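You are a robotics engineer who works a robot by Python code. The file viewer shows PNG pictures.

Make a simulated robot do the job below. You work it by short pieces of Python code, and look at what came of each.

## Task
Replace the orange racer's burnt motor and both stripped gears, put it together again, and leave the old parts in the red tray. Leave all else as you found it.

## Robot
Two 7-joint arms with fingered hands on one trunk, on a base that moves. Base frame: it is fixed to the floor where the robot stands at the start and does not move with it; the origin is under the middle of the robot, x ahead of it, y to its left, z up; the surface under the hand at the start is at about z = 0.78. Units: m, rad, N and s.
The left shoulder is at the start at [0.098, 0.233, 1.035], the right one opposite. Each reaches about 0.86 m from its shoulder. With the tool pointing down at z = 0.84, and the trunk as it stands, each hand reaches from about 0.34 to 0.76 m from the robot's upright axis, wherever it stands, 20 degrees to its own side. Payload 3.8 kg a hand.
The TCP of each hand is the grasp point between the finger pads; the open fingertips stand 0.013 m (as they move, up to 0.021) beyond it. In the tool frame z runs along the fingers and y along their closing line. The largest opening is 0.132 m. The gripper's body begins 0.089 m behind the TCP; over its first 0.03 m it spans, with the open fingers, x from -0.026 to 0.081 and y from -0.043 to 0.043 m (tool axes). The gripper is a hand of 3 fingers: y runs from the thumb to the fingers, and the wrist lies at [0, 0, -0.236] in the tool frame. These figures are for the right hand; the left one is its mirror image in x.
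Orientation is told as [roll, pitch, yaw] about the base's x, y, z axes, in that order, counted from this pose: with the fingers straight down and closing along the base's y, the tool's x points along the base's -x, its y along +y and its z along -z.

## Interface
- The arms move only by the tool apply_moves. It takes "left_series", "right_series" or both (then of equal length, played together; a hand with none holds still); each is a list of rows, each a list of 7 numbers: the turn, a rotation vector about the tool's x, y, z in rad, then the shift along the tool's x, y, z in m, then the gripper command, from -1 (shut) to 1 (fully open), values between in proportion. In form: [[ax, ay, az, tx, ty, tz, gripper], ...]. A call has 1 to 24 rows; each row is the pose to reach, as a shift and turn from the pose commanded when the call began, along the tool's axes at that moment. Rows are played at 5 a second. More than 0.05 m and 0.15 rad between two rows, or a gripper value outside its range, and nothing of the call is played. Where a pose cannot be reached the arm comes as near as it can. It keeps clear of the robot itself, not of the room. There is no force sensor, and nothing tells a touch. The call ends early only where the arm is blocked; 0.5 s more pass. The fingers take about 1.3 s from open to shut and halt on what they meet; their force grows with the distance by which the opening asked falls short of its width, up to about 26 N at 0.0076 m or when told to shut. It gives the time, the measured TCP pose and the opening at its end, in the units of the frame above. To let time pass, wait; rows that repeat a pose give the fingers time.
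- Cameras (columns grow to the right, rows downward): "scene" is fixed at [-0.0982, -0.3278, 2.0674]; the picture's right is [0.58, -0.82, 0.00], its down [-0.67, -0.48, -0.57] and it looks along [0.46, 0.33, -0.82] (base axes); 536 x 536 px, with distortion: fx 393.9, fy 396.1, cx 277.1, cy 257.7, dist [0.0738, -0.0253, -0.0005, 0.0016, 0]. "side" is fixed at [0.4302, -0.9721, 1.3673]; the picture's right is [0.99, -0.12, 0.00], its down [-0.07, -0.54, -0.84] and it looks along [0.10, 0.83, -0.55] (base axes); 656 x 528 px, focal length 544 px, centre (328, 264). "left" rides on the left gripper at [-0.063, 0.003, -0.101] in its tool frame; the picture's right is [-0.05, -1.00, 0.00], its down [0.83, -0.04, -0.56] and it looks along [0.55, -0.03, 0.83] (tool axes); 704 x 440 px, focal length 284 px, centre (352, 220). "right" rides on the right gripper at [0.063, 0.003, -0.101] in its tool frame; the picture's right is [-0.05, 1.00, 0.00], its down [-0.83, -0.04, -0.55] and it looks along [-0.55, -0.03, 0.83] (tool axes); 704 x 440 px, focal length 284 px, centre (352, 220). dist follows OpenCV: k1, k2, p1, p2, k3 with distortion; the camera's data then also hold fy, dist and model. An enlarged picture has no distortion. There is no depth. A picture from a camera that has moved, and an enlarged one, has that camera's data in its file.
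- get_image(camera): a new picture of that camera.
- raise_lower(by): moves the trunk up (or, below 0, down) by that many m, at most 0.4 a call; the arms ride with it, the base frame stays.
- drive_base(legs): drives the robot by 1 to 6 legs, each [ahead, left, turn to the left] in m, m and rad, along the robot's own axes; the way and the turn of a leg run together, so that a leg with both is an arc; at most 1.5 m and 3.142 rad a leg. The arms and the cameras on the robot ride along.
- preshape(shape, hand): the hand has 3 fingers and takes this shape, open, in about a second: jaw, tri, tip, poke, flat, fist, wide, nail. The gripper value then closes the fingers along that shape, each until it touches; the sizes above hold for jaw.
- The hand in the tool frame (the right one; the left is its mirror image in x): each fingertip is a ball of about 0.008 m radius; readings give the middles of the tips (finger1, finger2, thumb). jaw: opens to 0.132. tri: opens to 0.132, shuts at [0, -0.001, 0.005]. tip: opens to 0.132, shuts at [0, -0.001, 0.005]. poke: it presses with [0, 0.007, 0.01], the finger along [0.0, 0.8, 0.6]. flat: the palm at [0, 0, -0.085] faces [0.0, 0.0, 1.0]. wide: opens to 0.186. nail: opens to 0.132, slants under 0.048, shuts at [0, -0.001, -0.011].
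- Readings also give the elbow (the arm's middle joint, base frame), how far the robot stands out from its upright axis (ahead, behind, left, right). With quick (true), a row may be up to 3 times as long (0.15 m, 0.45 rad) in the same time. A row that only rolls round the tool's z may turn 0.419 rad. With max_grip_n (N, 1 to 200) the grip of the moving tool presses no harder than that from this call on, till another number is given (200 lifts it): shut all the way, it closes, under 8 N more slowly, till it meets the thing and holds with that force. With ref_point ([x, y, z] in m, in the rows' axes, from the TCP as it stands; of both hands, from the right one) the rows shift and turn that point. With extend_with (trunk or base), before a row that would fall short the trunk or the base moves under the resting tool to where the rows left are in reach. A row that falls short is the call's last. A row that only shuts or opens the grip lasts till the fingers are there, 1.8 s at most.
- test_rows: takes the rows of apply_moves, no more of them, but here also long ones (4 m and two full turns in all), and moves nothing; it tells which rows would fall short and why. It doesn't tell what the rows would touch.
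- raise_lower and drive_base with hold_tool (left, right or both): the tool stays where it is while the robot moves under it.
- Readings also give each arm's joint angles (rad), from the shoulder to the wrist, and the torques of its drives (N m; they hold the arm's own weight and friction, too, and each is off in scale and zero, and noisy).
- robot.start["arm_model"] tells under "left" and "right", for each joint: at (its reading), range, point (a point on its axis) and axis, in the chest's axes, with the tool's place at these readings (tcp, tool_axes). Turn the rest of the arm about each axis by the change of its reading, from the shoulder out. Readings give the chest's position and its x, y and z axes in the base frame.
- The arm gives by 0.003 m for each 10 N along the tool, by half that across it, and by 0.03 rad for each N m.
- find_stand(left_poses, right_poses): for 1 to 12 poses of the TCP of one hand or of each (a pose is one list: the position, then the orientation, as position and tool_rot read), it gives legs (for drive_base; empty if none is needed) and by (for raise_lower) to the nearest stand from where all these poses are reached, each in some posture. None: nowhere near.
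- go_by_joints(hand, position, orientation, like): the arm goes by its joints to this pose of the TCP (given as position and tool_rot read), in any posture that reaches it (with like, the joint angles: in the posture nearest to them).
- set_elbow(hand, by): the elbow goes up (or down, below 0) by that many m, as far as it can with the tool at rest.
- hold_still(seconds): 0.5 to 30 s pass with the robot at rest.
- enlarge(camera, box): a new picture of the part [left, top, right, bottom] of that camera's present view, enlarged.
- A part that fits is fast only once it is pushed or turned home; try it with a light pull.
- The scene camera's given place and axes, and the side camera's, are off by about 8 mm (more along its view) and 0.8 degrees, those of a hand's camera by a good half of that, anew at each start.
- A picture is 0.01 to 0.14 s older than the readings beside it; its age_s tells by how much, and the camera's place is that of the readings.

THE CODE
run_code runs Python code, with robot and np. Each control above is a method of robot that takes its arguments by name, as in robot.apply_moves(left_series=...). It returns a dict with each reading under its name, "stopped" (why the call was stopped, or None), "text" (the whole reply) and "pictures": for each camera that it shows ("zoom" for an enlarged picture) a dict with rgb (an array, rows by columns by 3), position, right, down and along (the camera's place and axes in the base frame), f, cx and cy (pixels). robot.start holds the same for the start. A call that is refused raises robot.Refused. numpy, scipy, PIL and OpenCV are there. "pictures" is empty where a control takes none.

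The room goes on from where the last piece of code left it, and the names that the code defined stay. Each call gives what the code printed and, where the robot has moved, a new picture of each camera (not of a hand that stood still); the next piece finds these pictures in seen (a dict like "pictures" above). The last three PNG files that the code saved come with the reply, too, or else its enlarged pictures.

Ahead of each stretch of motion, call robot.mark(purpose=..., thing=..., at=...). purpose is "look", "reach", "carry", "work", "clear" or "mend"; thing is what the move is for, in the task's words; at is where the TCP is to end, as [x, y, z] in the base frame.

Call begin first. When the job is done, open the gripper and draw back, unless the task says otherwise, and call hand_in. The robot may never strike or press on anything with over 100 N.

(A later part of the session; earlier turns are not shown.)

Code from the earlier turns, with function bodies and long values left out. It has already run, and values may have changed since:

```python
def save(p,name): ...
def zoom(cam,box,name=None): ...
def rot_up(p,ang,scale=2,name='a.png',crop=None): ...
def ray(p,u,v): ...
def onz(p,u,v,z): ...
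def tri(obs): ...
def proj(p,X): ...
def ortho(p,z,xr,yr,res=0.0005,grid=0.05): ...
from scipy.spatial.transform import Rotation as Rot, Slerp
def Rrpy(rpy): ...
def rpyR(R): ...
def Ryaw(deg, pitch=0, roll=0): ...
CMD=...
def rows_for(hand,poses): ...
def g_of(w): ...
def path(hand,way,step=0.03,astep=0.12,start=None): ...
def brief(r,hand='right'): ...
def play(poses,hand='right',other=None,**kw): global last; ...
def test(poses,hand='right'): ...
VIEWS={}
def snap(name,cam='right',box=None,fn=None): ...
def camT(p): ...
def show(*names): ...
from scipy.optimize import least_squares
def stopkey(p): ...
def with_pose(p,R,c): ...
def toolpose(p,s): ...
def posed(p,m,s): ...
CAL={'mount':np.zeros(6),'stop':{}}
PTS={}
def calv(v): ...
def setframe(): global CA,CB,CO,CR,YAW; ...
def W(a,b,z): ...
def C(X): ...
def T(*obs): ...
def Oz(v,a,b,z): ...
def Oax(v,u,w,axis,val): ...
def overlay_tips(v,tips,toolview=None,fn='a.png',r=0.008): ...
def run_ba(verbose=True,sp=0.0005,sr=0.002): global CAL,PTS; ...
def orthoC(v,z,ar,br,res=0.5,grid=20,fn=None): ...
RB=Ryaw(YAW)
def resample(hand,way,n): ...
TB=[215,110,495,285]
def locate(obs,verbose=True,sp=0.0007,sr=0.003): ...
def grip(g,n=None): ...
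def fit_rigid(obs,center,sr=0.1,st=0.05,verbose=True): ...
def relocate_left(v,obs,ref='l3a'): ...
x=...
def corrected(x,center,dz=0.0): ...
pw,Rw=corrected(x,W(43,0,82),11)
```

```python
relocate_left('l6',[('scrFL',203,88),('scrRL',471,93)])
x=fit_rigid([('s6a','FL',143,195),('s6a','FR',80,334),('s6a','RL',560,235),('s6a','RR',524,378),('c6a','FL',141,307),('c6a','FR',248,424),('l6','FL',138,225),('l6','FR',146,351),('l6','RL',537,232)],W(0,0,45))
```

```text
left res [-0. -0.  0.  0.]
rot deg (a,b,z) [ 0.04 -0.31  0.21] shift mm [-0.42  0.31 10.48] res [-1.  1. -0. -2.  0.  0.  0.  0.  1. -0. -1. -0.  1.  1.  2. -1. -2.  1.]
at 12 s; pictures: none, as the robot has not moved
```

```python
pw,Rw=corrected(x,W(0,0,45),0.0); print(C(pw),np.degrees(rpyR(Rw)))
p0=CMD['right'][0]
r=play(path('right',[(np.r_[pw[:2],p0[2]-0.002],Rw,-1,0.003),(pw,Rw,-1,0.002)]))
robot.mark(purpose='reach',thing="racer's roof, to hold it down",at=W(0,0,85).tolist())
r=robot.preshape(shape='poke',hand='left'); print(r['text'])
snap('s7a','side',[275,215,385,303],'a.png');snap('s7b','side',[300,20,420,140],'b.png');snap('l7','left',None,'c.png');
```

```text
[43.9 -0.9 87.3] [ -0.0396   4.7843 -18.1648]
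t 13.1 right pos [ 0.5729 -0.1645  0.8675] err mm [0.5 0.2 0.2] rot err mrad [ 3.  1. -3.] w 0.0515 stopped None
t: 14.7
left_position: [0.6225, 0.2021, 0.9797]
left_tool_rot: [0.0, 0.005, 1.262]
left_grip_width: 0.0
left_shape: poke
left_fingertips: [[-0.0114, 0.015, -0.0187], [0.0116, 0.0154, -0.0191], [0.0006, 0.0265, -0.0137]]
left_joint angles: [2.379, 1.014, -1.461, 1.126, -1.274, 1.778, 0.342]
left_joint torques: [14.01, 4.32, 3.52, -2.74, -0.11, 0.0, 0.01]
left_elbow: [0.3739, 0.357, 1.1472]
right_position: [0.5728, -0.1645, 0.8676]
right_tool_rot: [0.002, 0.085, -0.32]
right_grip_width: 0.0515
right_shape: tip
right_fingertips: [[0.0125, 0.0336, 0.005], [-0.0122, 0.0343, 0.0046], [-0.0004, -0.0336, 0.0042]]
right_joint angles: [2.021, 1.025, -1.171, 1.457, 1.723, -1.74, -0.34]
right_joint torques: [12.07, 3.51, 5.49, -0.26, 0.16, -0.11, 0.01]
right_elbow: [0.3875, -0.3839, 1.0613]
trunk travel left (down, up): [-0.325, 0.157]
robot x, y, heading: [-0.0001, -0.0021, 0.001]
stands out: [0.674, 0.284, 0.427, 0.452]
chest position: [0.0506, 0.0005, 1.0239]
chest axes: [[0.8565, 0.0, -0.5162], [0.0, 1.0, 0.0], [0.5162, 0.0, 0.8565]]
at 15 s; pictures: scene, right, left, side, a.png, b.png, c.png
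```

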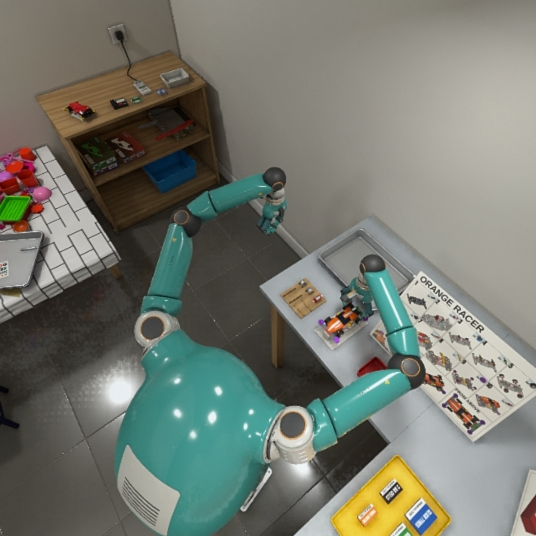

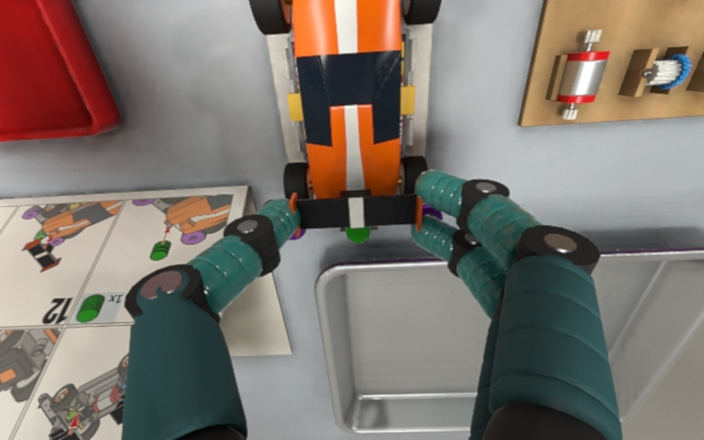

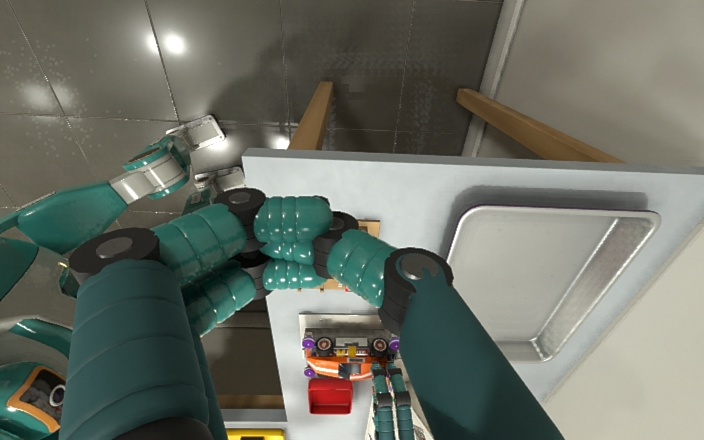

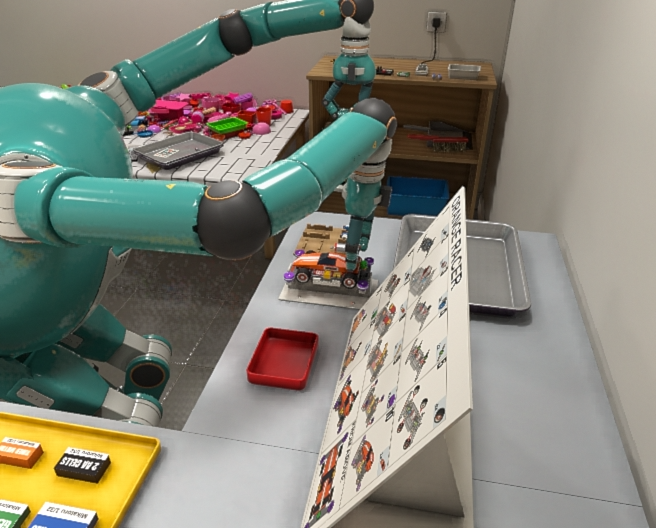

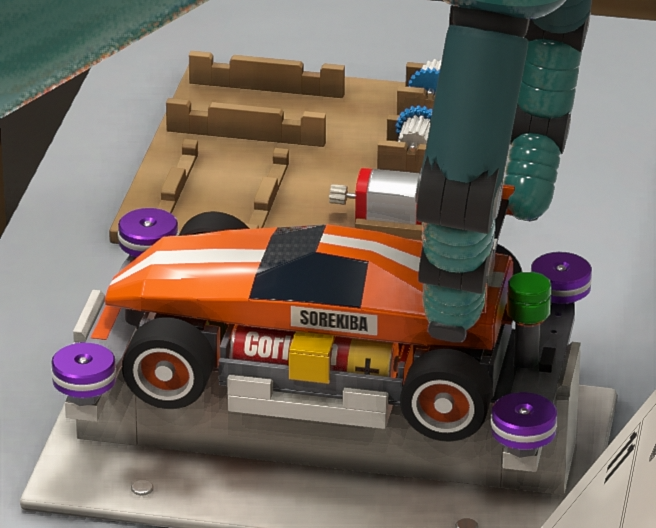

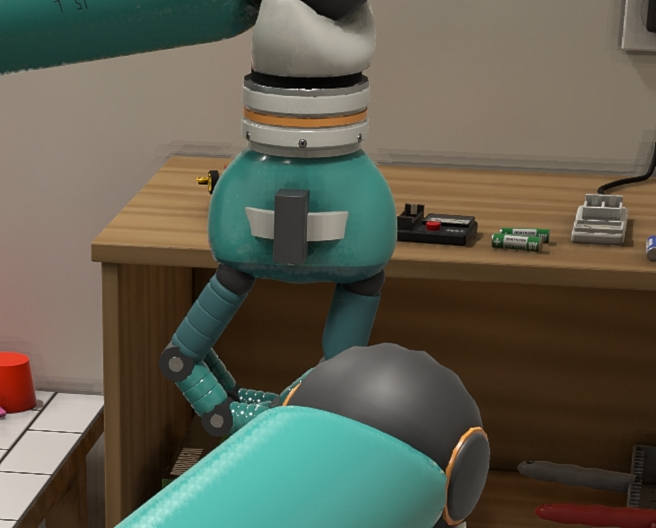

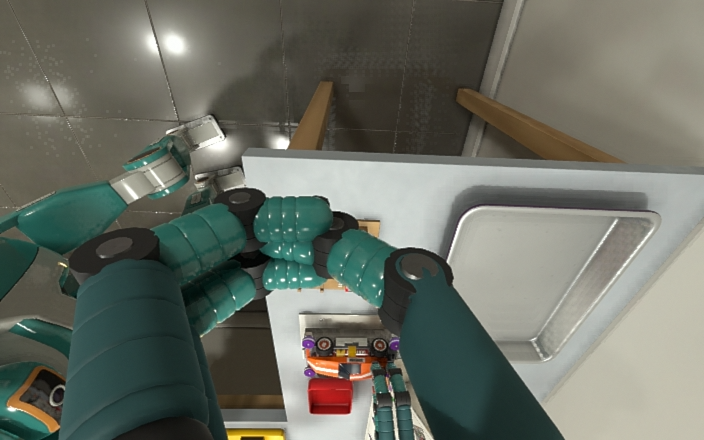

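```python
snap('l7z','left',[180,160,480,350],'a.png'); snap('c7','scene',[245,170,305,245],'b.png'); snap('s7b','side',[315,70,385,130],'c.png')
r=robot.get_image(camera='left'); print(r['text'])
x=fit_rigid([('s7a','FL',148,222),('s7a','FR',84,361),('s7a','RL',562,266),('s7a','RR',524,411)],W(0,0,45))
```

```text
taken
rot deg (a,b,z) [ 0.49  0.02 -0.3 ] shift mm [ 0.13  2.22 -1.25] res [ 0.  0. -0. -0. -0. -0.  0.  0.]
at 15 s; pictures: a.png, b.png, c.png
```

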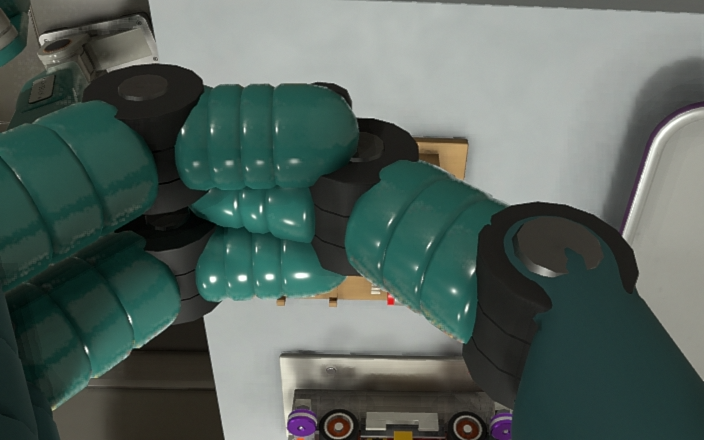

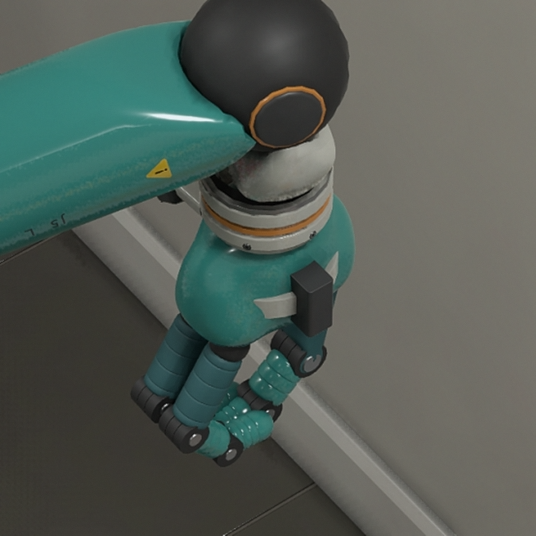

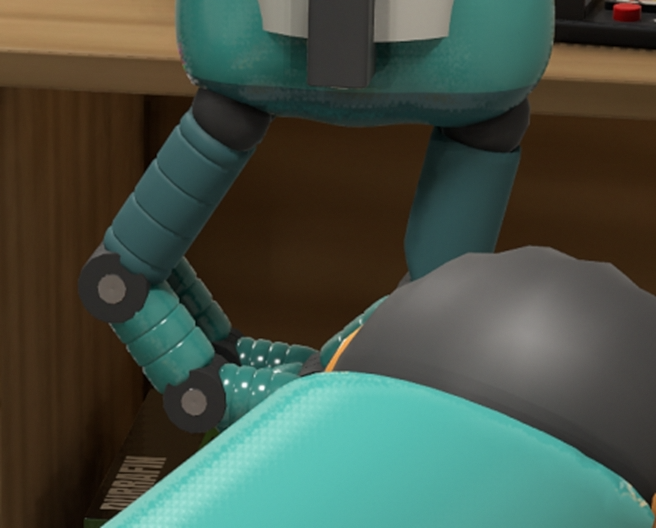

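```python
p,R,g=CMD['left']
lp=[(pp,RR,-1.0) for pp,RR,_ in path('left',[(W(-35,250,190),R,-1,0.02)])]
r=play(lp,hand='left'); print(r['left_fingertips'],r['left_shape'],r['left_grip_width'])
snap('l8z','left',[180,160,480,350],'a.png')
```

```text
t 16.4 left pos [0.5727 0.0979 0.9713] err mm [ 0.3 -0.4  1.3] rot err mrad [-3.  1. -4.] w 0.0 stopped None
[[-0.0126, 0.0162, -0.0197], [0.0118, 0.0162, -0.0198], [-0.0002, 0.0285, -0.0158]] poke 0.0
at 16 s; pictures: scene, left, side, a.png
```

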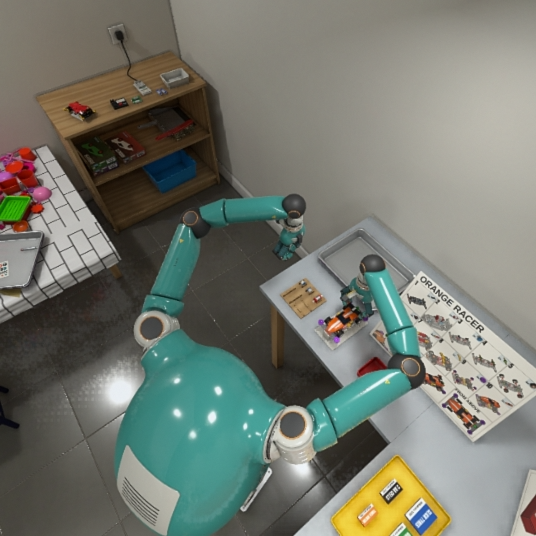

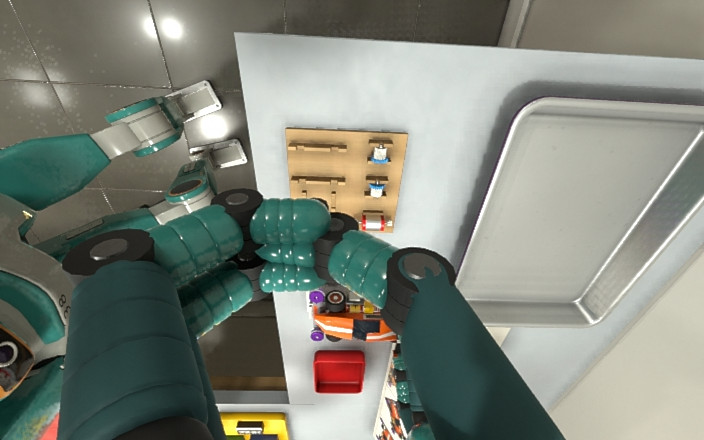

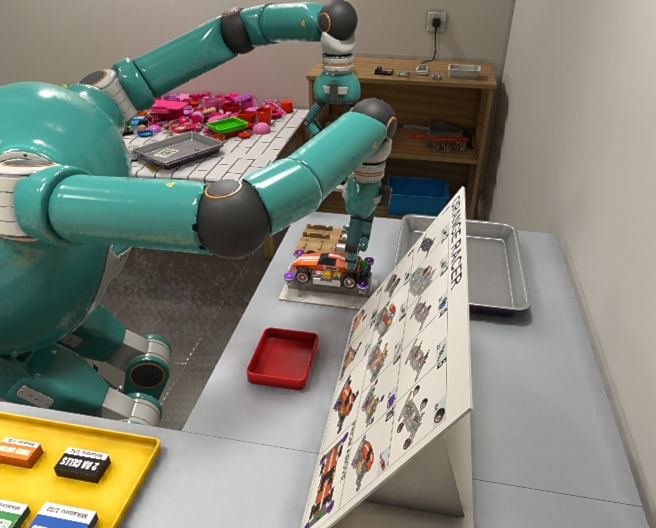

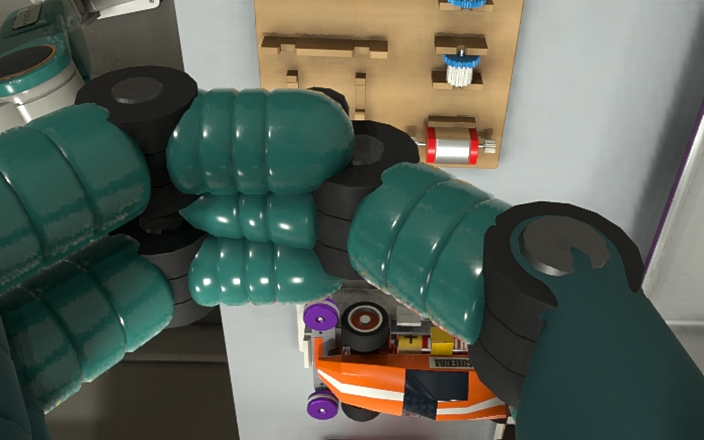

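```python
print('roof R',T(('r2b',345,379),('r1f',346,124),('l3a',326,352)),'roof L',T(('r2b',435,379),('r1f',428,133),('l3a',326,327),('s2a',322,166)))
def RLeft(phi,el,roll=0):
    ph,e=np.radians([phi,el])
    z=-np.array([np.cos(e)*np.cos(ph),np.cos(e)*np.sin(ph),np.sin(e)]); y=np.array([-np.sin(ph),np.cos(ph),0]); x=np.cross(y,z)
    return CR@np.array([x,y,z]).T@Rot.from_rotvec([0,0,np.radians(roll)]).as_matrix()
LF=np.array([-0.0122,0.008,0.005])
def left_press(a,b,zs,R,tip=LF,r=8.0):
    return W(a,b,zs+r)-R@tip
Rl=RLeft(170,35)
print(np.degrees(rpyR(Rl)),Rl.T@[0,0,1])
pl=left_press(2,0,79,Rl); print(C(pl))
test([(pl+CR@np.array([-0.03,0.03,0.04]),Rl,-1),(pl+[0,0,0.012],Rl,-1),(pl,Rl,-1)],'left')
```

```text
roof R (array([-1.9, -8.1, 79.2]), [0.3, 0.1, 0.4]) roof L (array([-2.4,  7.9, 79.2]), [0.3, 0.4, 0.2, 0.7])
[ -0.     55.    152.523] [ 0.8192  0.     -0.5736]
[ 6.2  7.4 99.9]
every row is in reach
left fingertips at the last pose, as now bent (base frame): [[0.511, -0.15, 0.882], [0.523, -0.156, 0.902], [0.514, -0.165, 0.89]]
at 16 s; pictures: scene, side
```

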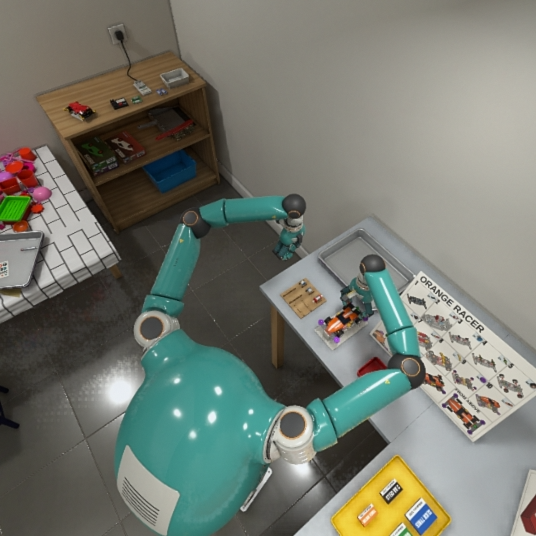

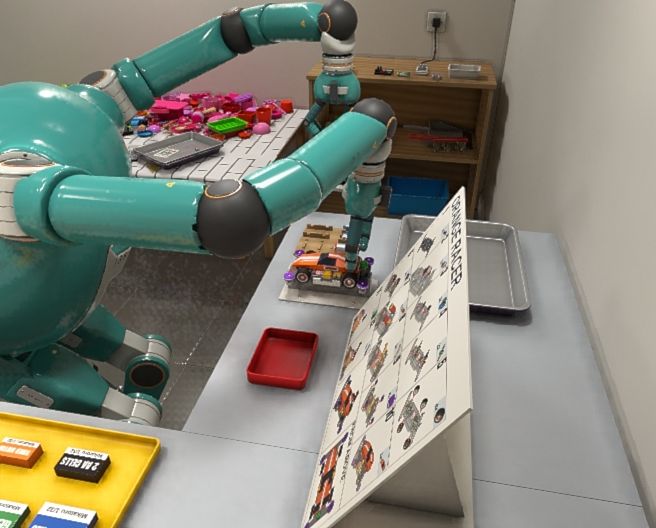

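```python
r=robot.preshape(shape='tip',hand='left'); CMD['left'][2]=1.0; print(r['left_fingertips'])
def bez(hand,ctrl,R1,g1,n,rs=(0,1),gs=(0,1),ease=0.5,start=None):
    """Bezier from the commanded pose through control points; turn over the part rs of the way, grip over gs"""
    from scipy.special import comb
    p,R,g=start or CMD[hand]; P=np.array([p]+[np.array(c,float) for c in ctrl]); k=len(P)-1
    tt=np.linspace(0,1,400); B=np.array([comb(k,i)*tt**i*(1-tt)**(k-i) for i in range(k+1)]).T@P
    L=np.r_[0,np.cumsum(np.linalg.norm(np.diff(B,axis=0),axis=1))]; L/=L[-1]
    s=np.arange(1,n+1)/n; sp=(1-ease)*s+ease*(3*s**2-2*s**3)
    R1=R if R1 is None else R1; g1=g if g1 is None else g1
    rv=Rot.from_matrix(R.T@R1).as_rotvec(); out=[]
    for si,t in zip(s,sp):
        q=np.array([np.interp(t,L,B[:,j]) for j in range(3)])
        u=np.clip((si-rs[0])/(rs[1]-rs[0]),0,1); w=np.clip((si-gs[0])/(gs[1]-gs[0]),0,1)
        out.append((q,R@Rot.from_rotvec(rv*u).as_matrix(),g+(g1-g)*w))
    return out
lp=bez('left',[W(-90,120,170),W(-75,25,135),pl+CR@np.array([-0.015,0.003,0.018])],Rl,-1,17,rs=(0,0.8),gs=(0,0.5))
test(lp,'left')
r=play(lp,hand='left'); print(r['text'])
snap('s9a','side',[250,185,385,303],'a.png');snap('r9t','right',[215,0,495,175],'b.png')
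```

```text
[[-0.0117, 0.0676, 0.0072], [0.0113, 0.068, 0.0069], [-0.0006, -0.0695, 0.0063]]
every row is in reach
left fingertips at the last pose, as now bent (base frame): [[0.493, -0.198, 0.885], [0.505, -0.205, 0.904], [0.562, -0.08, 0.894]]
t 21.2 left pos [ 0.5254 -0.1386  0.8969] err mm [-0.1 -0.4 -1. ] rot err mrad [-5.  3. -2.] w 0.0 stopped None
t: 21.2
left_position: [0.5254, -0.1386, 0.8969]
left_tool_rot: [0.01, 0.96, 2.668]
left_grip_width: 0.0
left_shape: tip
left_fingertips: [[-0.0116, 0.0037, 0.0054], [0.0114, 0.0043, 0.0047], [-0.0002, -0.0077, 0.0042]]
left_joint angles: [1.908, 0.508, -1.133, 2.014, -2.601, 1.548, 2.897]
left_joint torques: [12.56, 5.27, 4.37, -0.08, -0.77, -0.29, 0.02]
left_elbow: [0.4206, 0.2406, 0.9782]
right_position: [0.5728, -0.1644, 0.8677]
right_tool_rot: [0.002, 0.085, -0.32]
right_grip_width: 0.0515
right_shape: tip
right_fingertips: [[0.0125, 0.0336, 0.005], [-0.0122, 0.0343, 0.0046], [-0.0004, -0.0336, 0.0042]]
right_joint angles: [2.012, 1.023, -1.164, 1.456, 1.719, -1.742, -0.34]
right_joint torques: [11.96, 3.71, 5.52, -0.25, 0.19, -0.09, 0.01]
right_elbow: [0.3838, -0.3825, 1.0572]
left joints allow a turn about the tool's z of: [6.283, -0.524]
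trunk travel left (down, up): [-0.325, 0.157]
robot x, y, heading: [-0.0001, -0.0021, 0.001]
stands out: [0.645, 0.284, 0.315, 0.452]
chest position: [0.0525, 0.0006, 1.0247]
chest axes: [[0.8572, 0.0, -0.5149], [0.0, 1.0, 0.0], [0.5149, 0.0, 0.8572]]
at 21 s; pictures: scene, left, side, a.png, b.png
```

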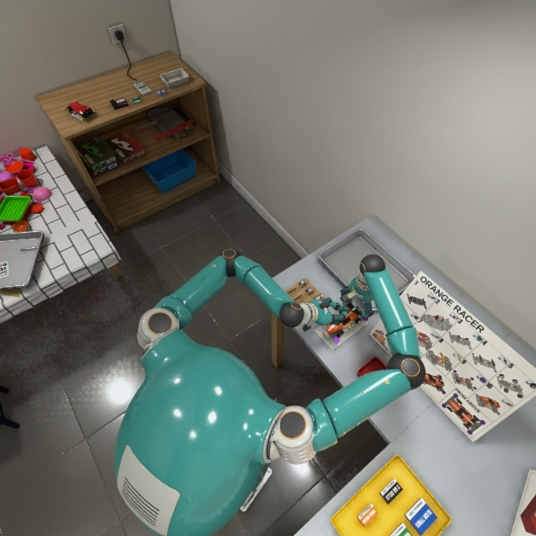

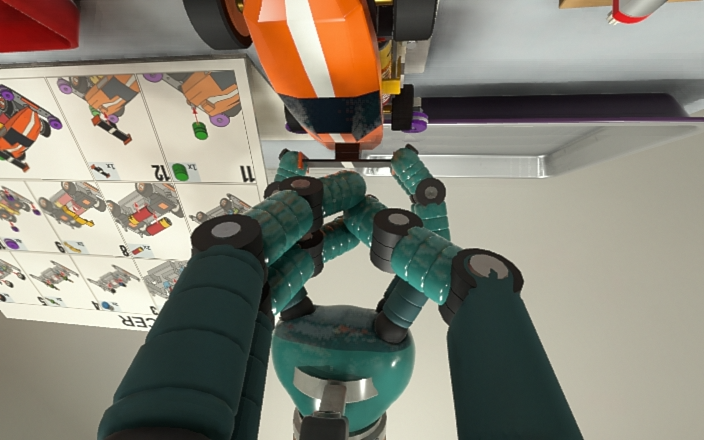

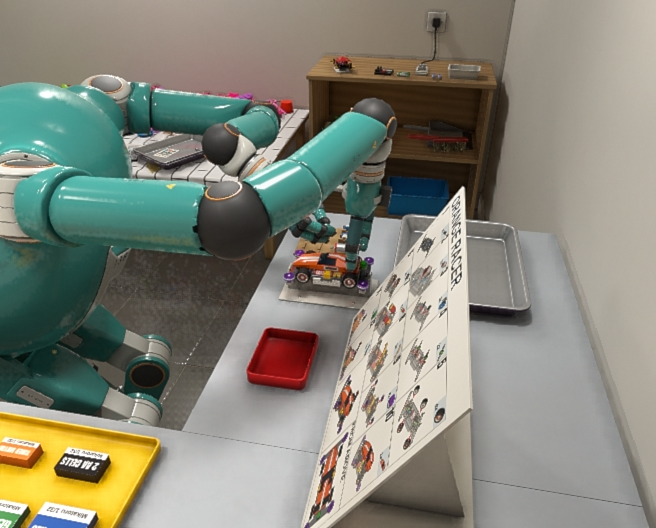

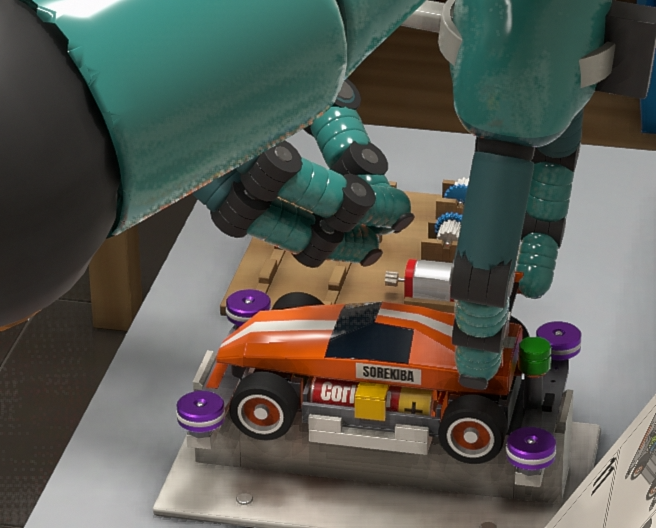

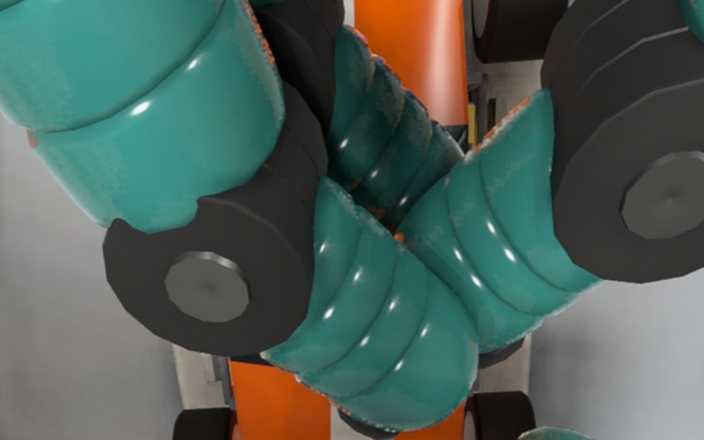

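```python
LF=np.array([-0.0118,0.004,0.005])
pl=left_press(2,0,79-1.5,Rl)
robot.mark(purpose='work',thing="racer's roof, held down",at=pl.tolist())
r=play(path('left',[(pl+[0,0,0.008],Rl,-1,0.007),(pl,Rl,-1,0.003)]),hand='left'); print(r['left_joint torques'],r['left_fingertips'])
snap('s10a','side',[275,215,385,303],'a.png');snap('l10','left',[240,90,460,230],'b.png')
```

```text
t 23.1 left pos [ 0.5403 -0.1468  0.8797] err mm [ 1.4 -1.3  1.3] rot err mrad [-4.  2. -2.] w 0.0 stopped None
[12.46, 3.6, 4.15, 0.32, -0.55, -0.19, 0.01] [[-0.0119, 0.0005, 0.003], [0.0123, -0.0006, 0.0031], [0.0002, -0.0015, 0.0016]]
at 23 s; pictures: scene, left, side, a.png, b.png
```

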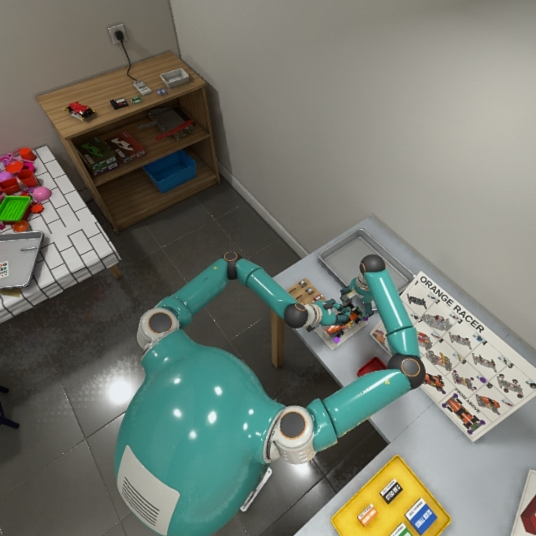

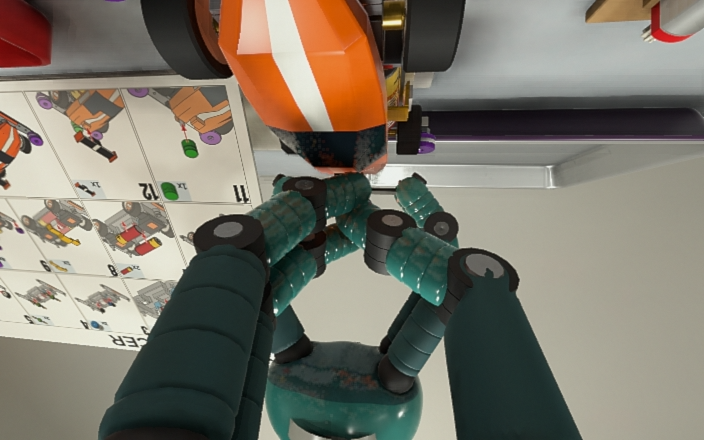

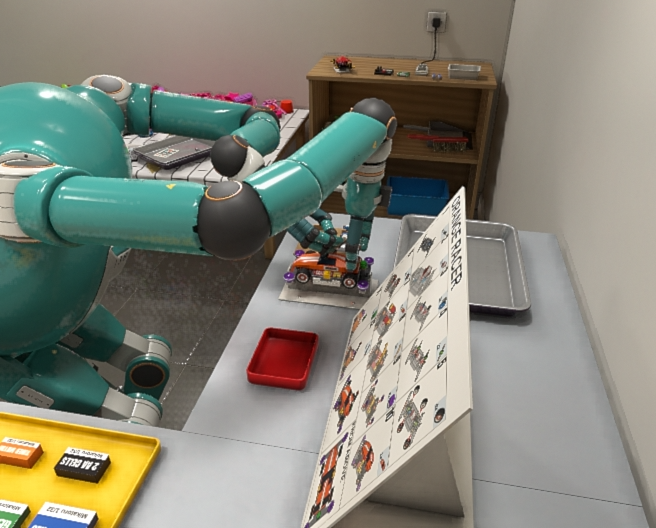

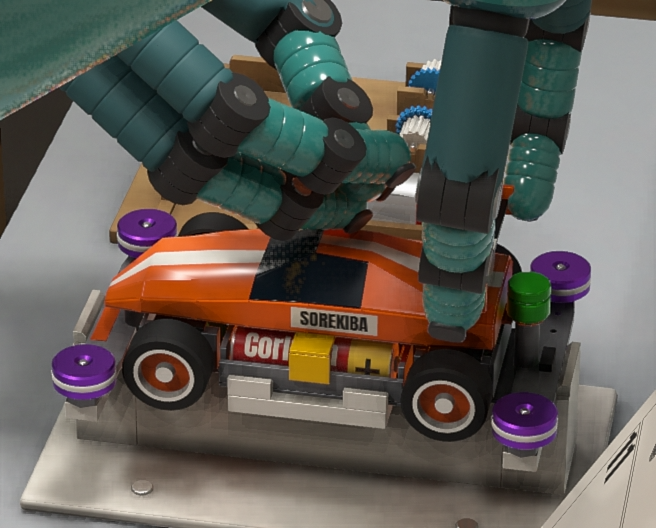

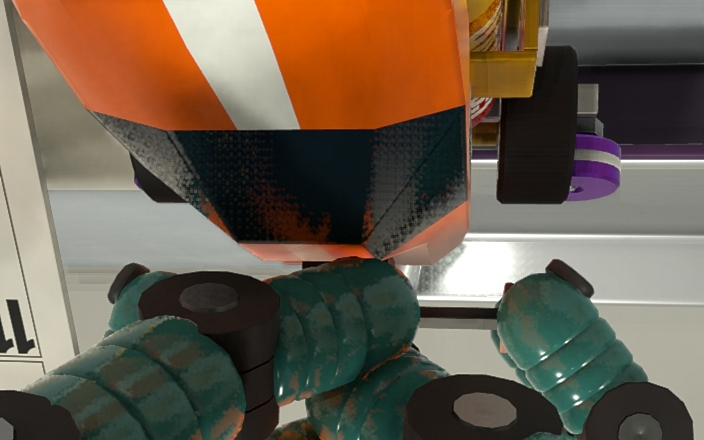

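```python
LF=np.array([-0.0119,0.0003,0.003])
pl2=CMD['left'][0]+CR@np.array([0,-0.003,-0.0035])
pr,Rr,_=CMD['right']; WING_SEAT=(pr.copy(),Rr.copy())
up=[0,0,0,1.5,3,4.5,6,8,10,13,16]
rp=[(pr+[0,0,u/1000],Rr,-1) for u in up]
lp=[(CMD['left'][0]+(pl2-CMD['left'][0])*min(1,(i+1)/2),Rl,-1) for i in range(len(up))]
robot.mark(purpose='work',thing="racer's rear wing, pulled off",at=rp[-1][0].tolist())
r=play(rp,other=lp); brief(r,'left'); print(r['left_joint torques'],r['right_joint torques'])
snap('s11a','side',[275,215,385,303],'a.png');snap('l11','left',[240,90,460,230],'b.png');snap('r11t','right',TB,'c.png')
```

```text
t 25.6 right pos [ 0.5704 -0.1643  0.8832] err mm [-2.   0.4 -0.1] rot err mrad [ 3.  1. -3.] w 0.0517 stopped None
t 25.6 left pos [ 0.5399 -0.1485  0.8783] err mm [ 1.9 -0.1  3.4] rot err mrad [-6. -5.  1.] w 0.0 stopped None
[11.22, 2.62, 2.85, 0.65, 0.31, -0.38, 0.01] [11.86, 3.34, 5.03, -0.49, 0.13, -0.14, 0.0]
at 26 s; pictures: scene, right, side, a.png, b.png, c.png
```

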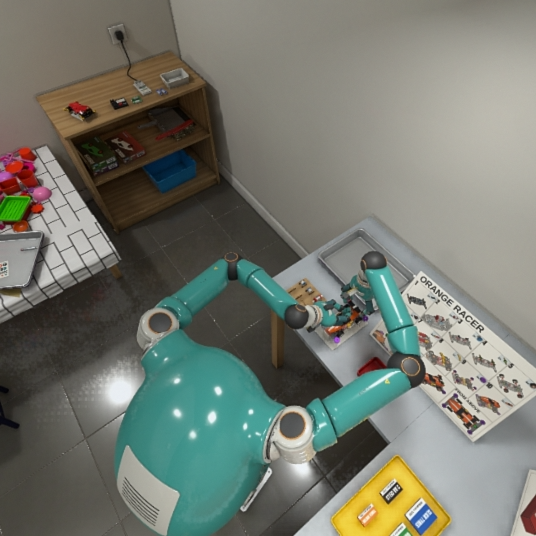

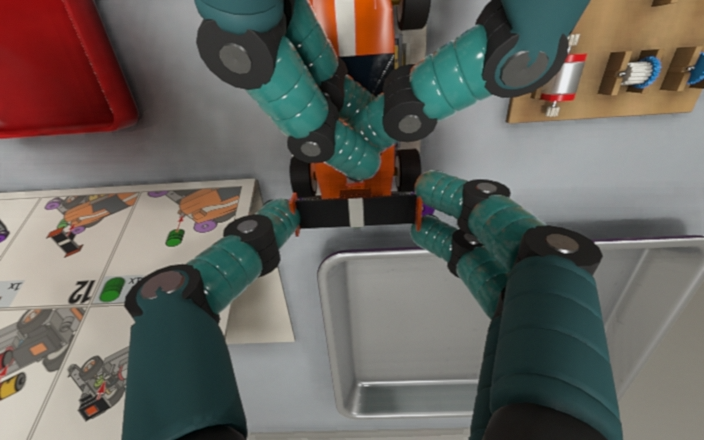

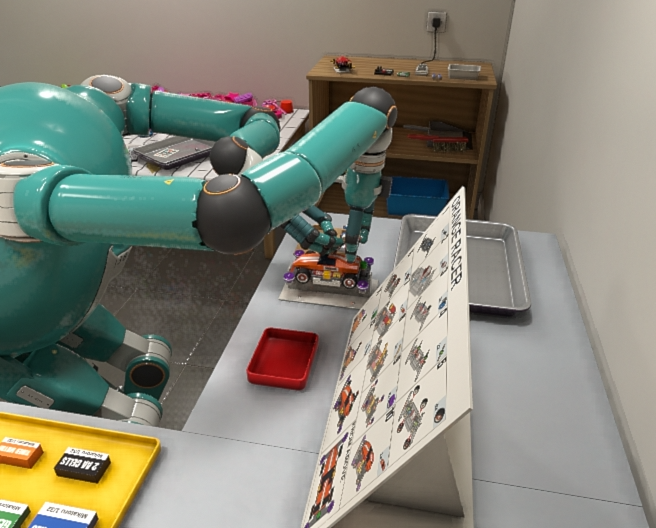

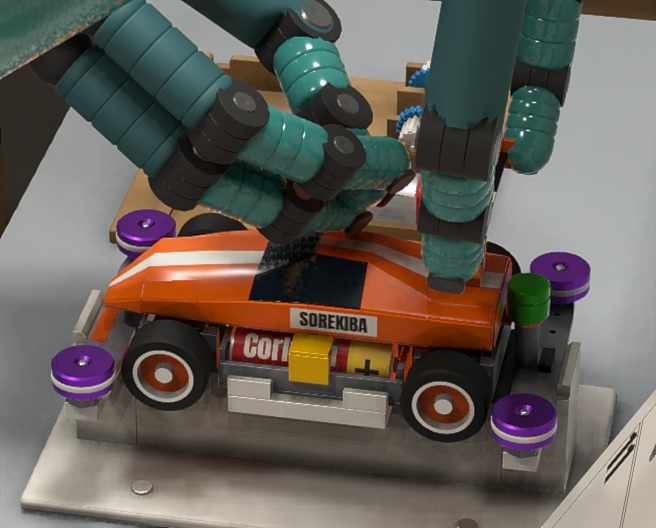

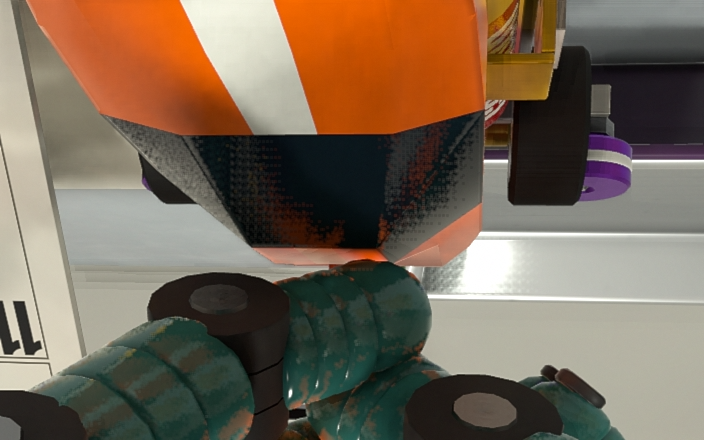

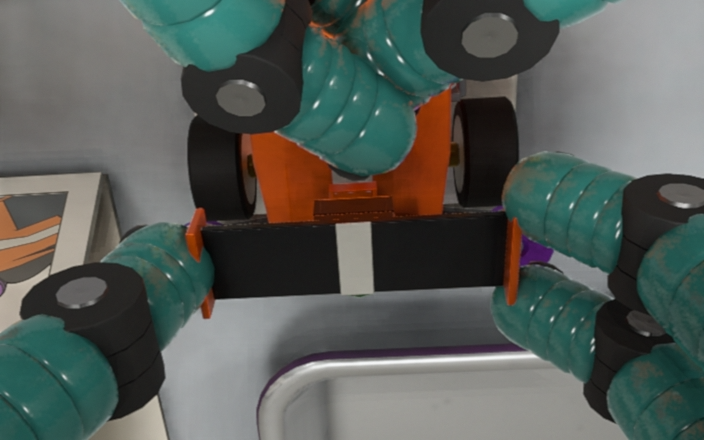

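```python
print('pylon',T(('r2a',350,172),('r1f',304,253),('r3t',313,200)),T(('r2a',417,172),('r1f',372,255),('r3t',391,197)))
WP=(68,135)
robot.mark(purpose='carry',thing="racer's rear wing",at=W(*WP,20).tolist())
rp=bez('right',[W(50,15,125),W(68,135,125),W(*WP,36)],RB,-1,12)
test(rp)
r=play(rp)
snap('s12a','side',[325,180,405,260],'a.png');snap('l12','left',None,'b.png');snap('r12t','right',TB,'c.png')
```

```text
pylon (array([35.9, -7.2, 73.1]), [0.1, 0.2, 0.2]) (array([36.6,  7.5, 71.5]), [0.4, 0.4, 0.0])
every row is in reach
right fingertips at the last pose, as now bent (base frame): [[0.635, -0.006, 0.812], [0.657, -0.014, 0.812], [0.626, -0.075, 0.813]]
t 28.4 right pos [ 0.6362 -0.0414  0.8175] err mm [0.  0.9 1.5] rot err mrad [ 2.  2. -4.] w 0.0517 stopped None
at 28 s; pictures: scene, right, side, a.png, b.png, c.png
```

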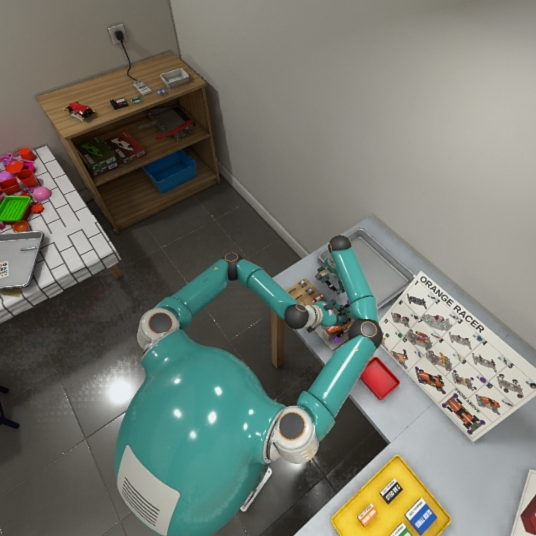

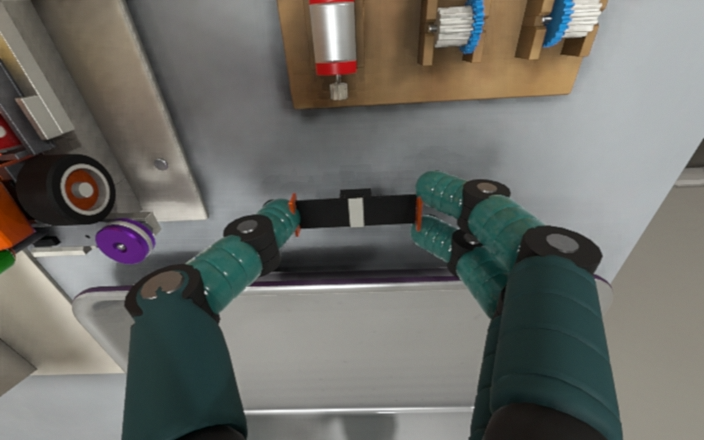

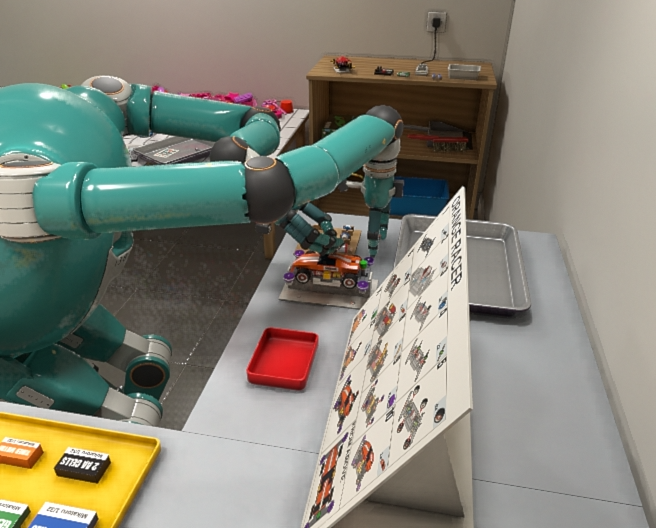

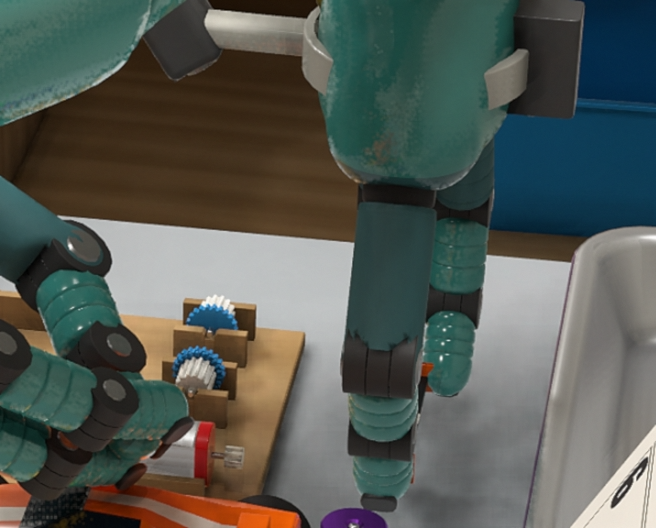

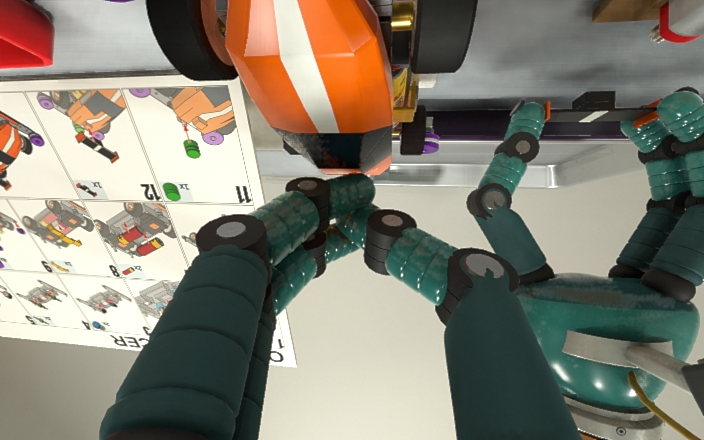

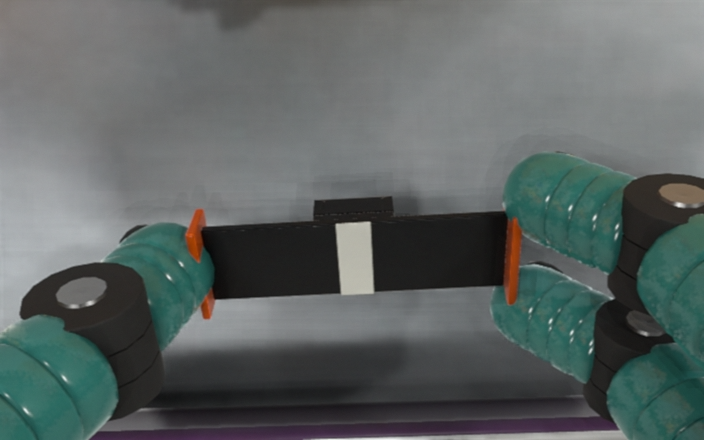

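```python
snap('l12z','left',[500,60,690,170],'a.png'); snap('s12b','side',[315,235,385,300],'b.png')
snap('r12b','right',[0,110,240,290],'c.png'); snap('r12c','right',[270,0,610,130])
```

```text
at 28 s; pictures: a.png, b.png, c.png
```

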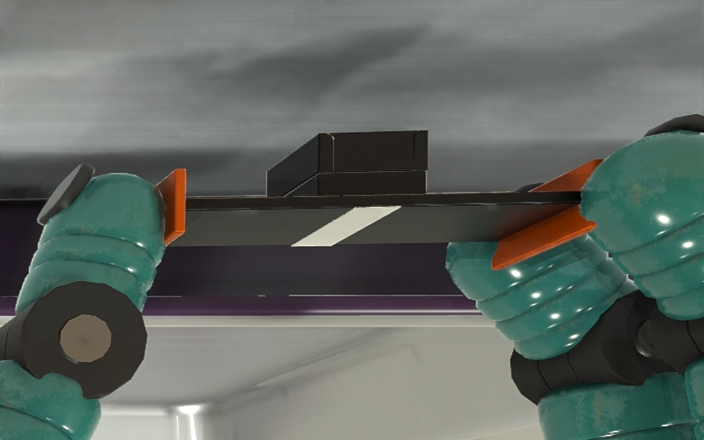

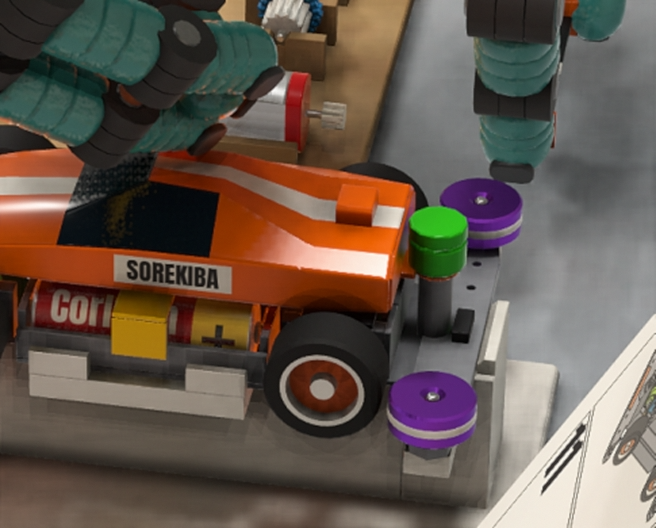

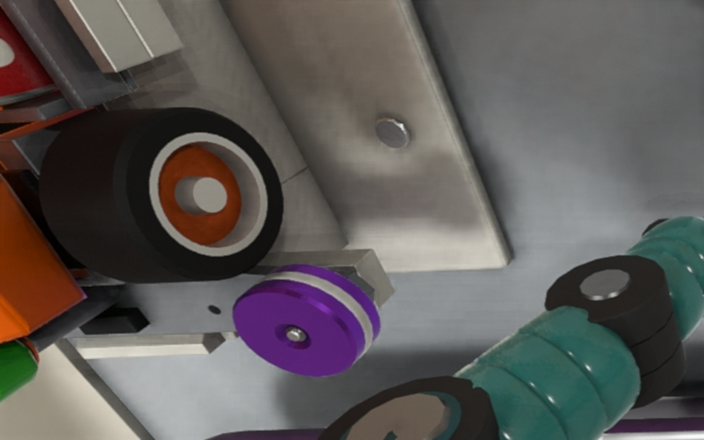

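```python
locate([('r12b','RL',295,334),('r12b','scrRL',393,132)])
r=play(path('right',[(W(*WP,23),RB,-1,0.007),(W(*WP,16.5),RB,-1,0.002)])); print(r['right_joint torques'])
snap('l13z','left',[500,50,690,160],'a.png');snap('r13t','right',TB,'b.png')
```

```text
rot mrad (car axes) [-0.9 -0.3  0.2] shift mm [ 0.11 -0.62  0.62] res px [-0.  0.  0.  0.]
 TCP [ 68.1 134.4  36.6]
t 29.9 right pos [ 0.6361 -0.042   0.7986] err mm [-0.1  0.3  2.1] rot err mrad [ 2.  2. -4.] w 0.0514 stopped None
[13.37, 3.09, 4.08, 0.96, 0.03, 0.01, 0.05]
at 30 s; pictures: scene, right, side, a.png, b.png
```

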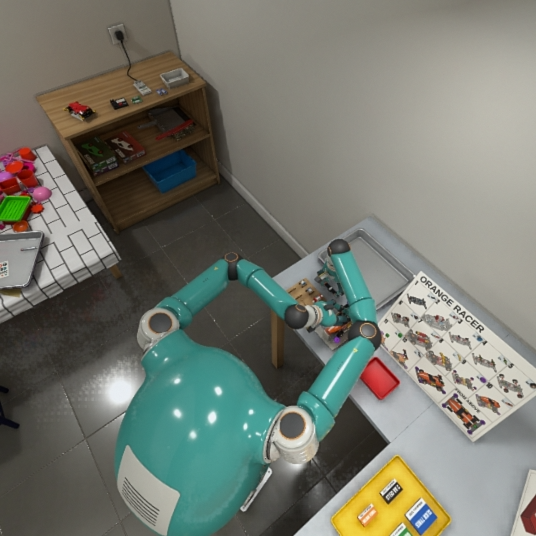

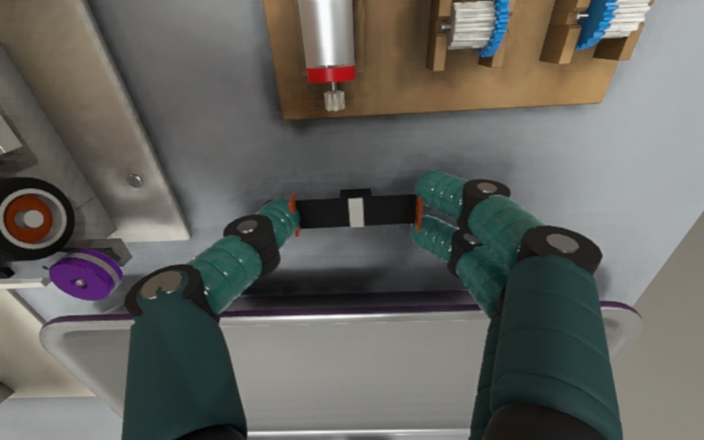

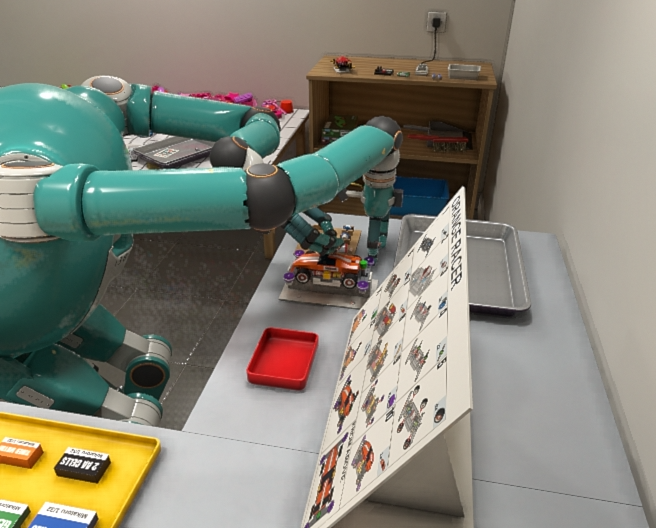

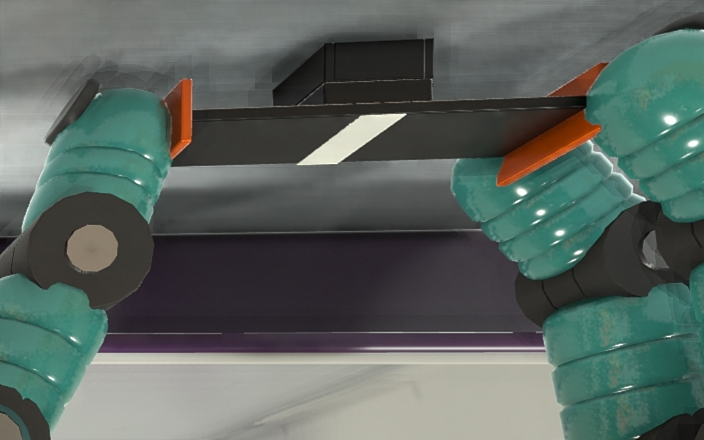

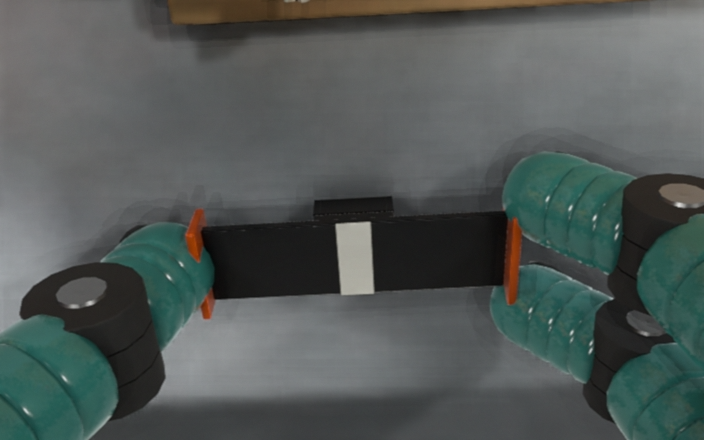

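```python
snap('r13b','right',[0,140,240,320],'a.png')
snap('r13c','right',[270,0,610,130],'b.png'); save(VIEWS['r12c'],'c.png')
```

```text
at 30 s; pictures: a.png, b.png, c.png
```

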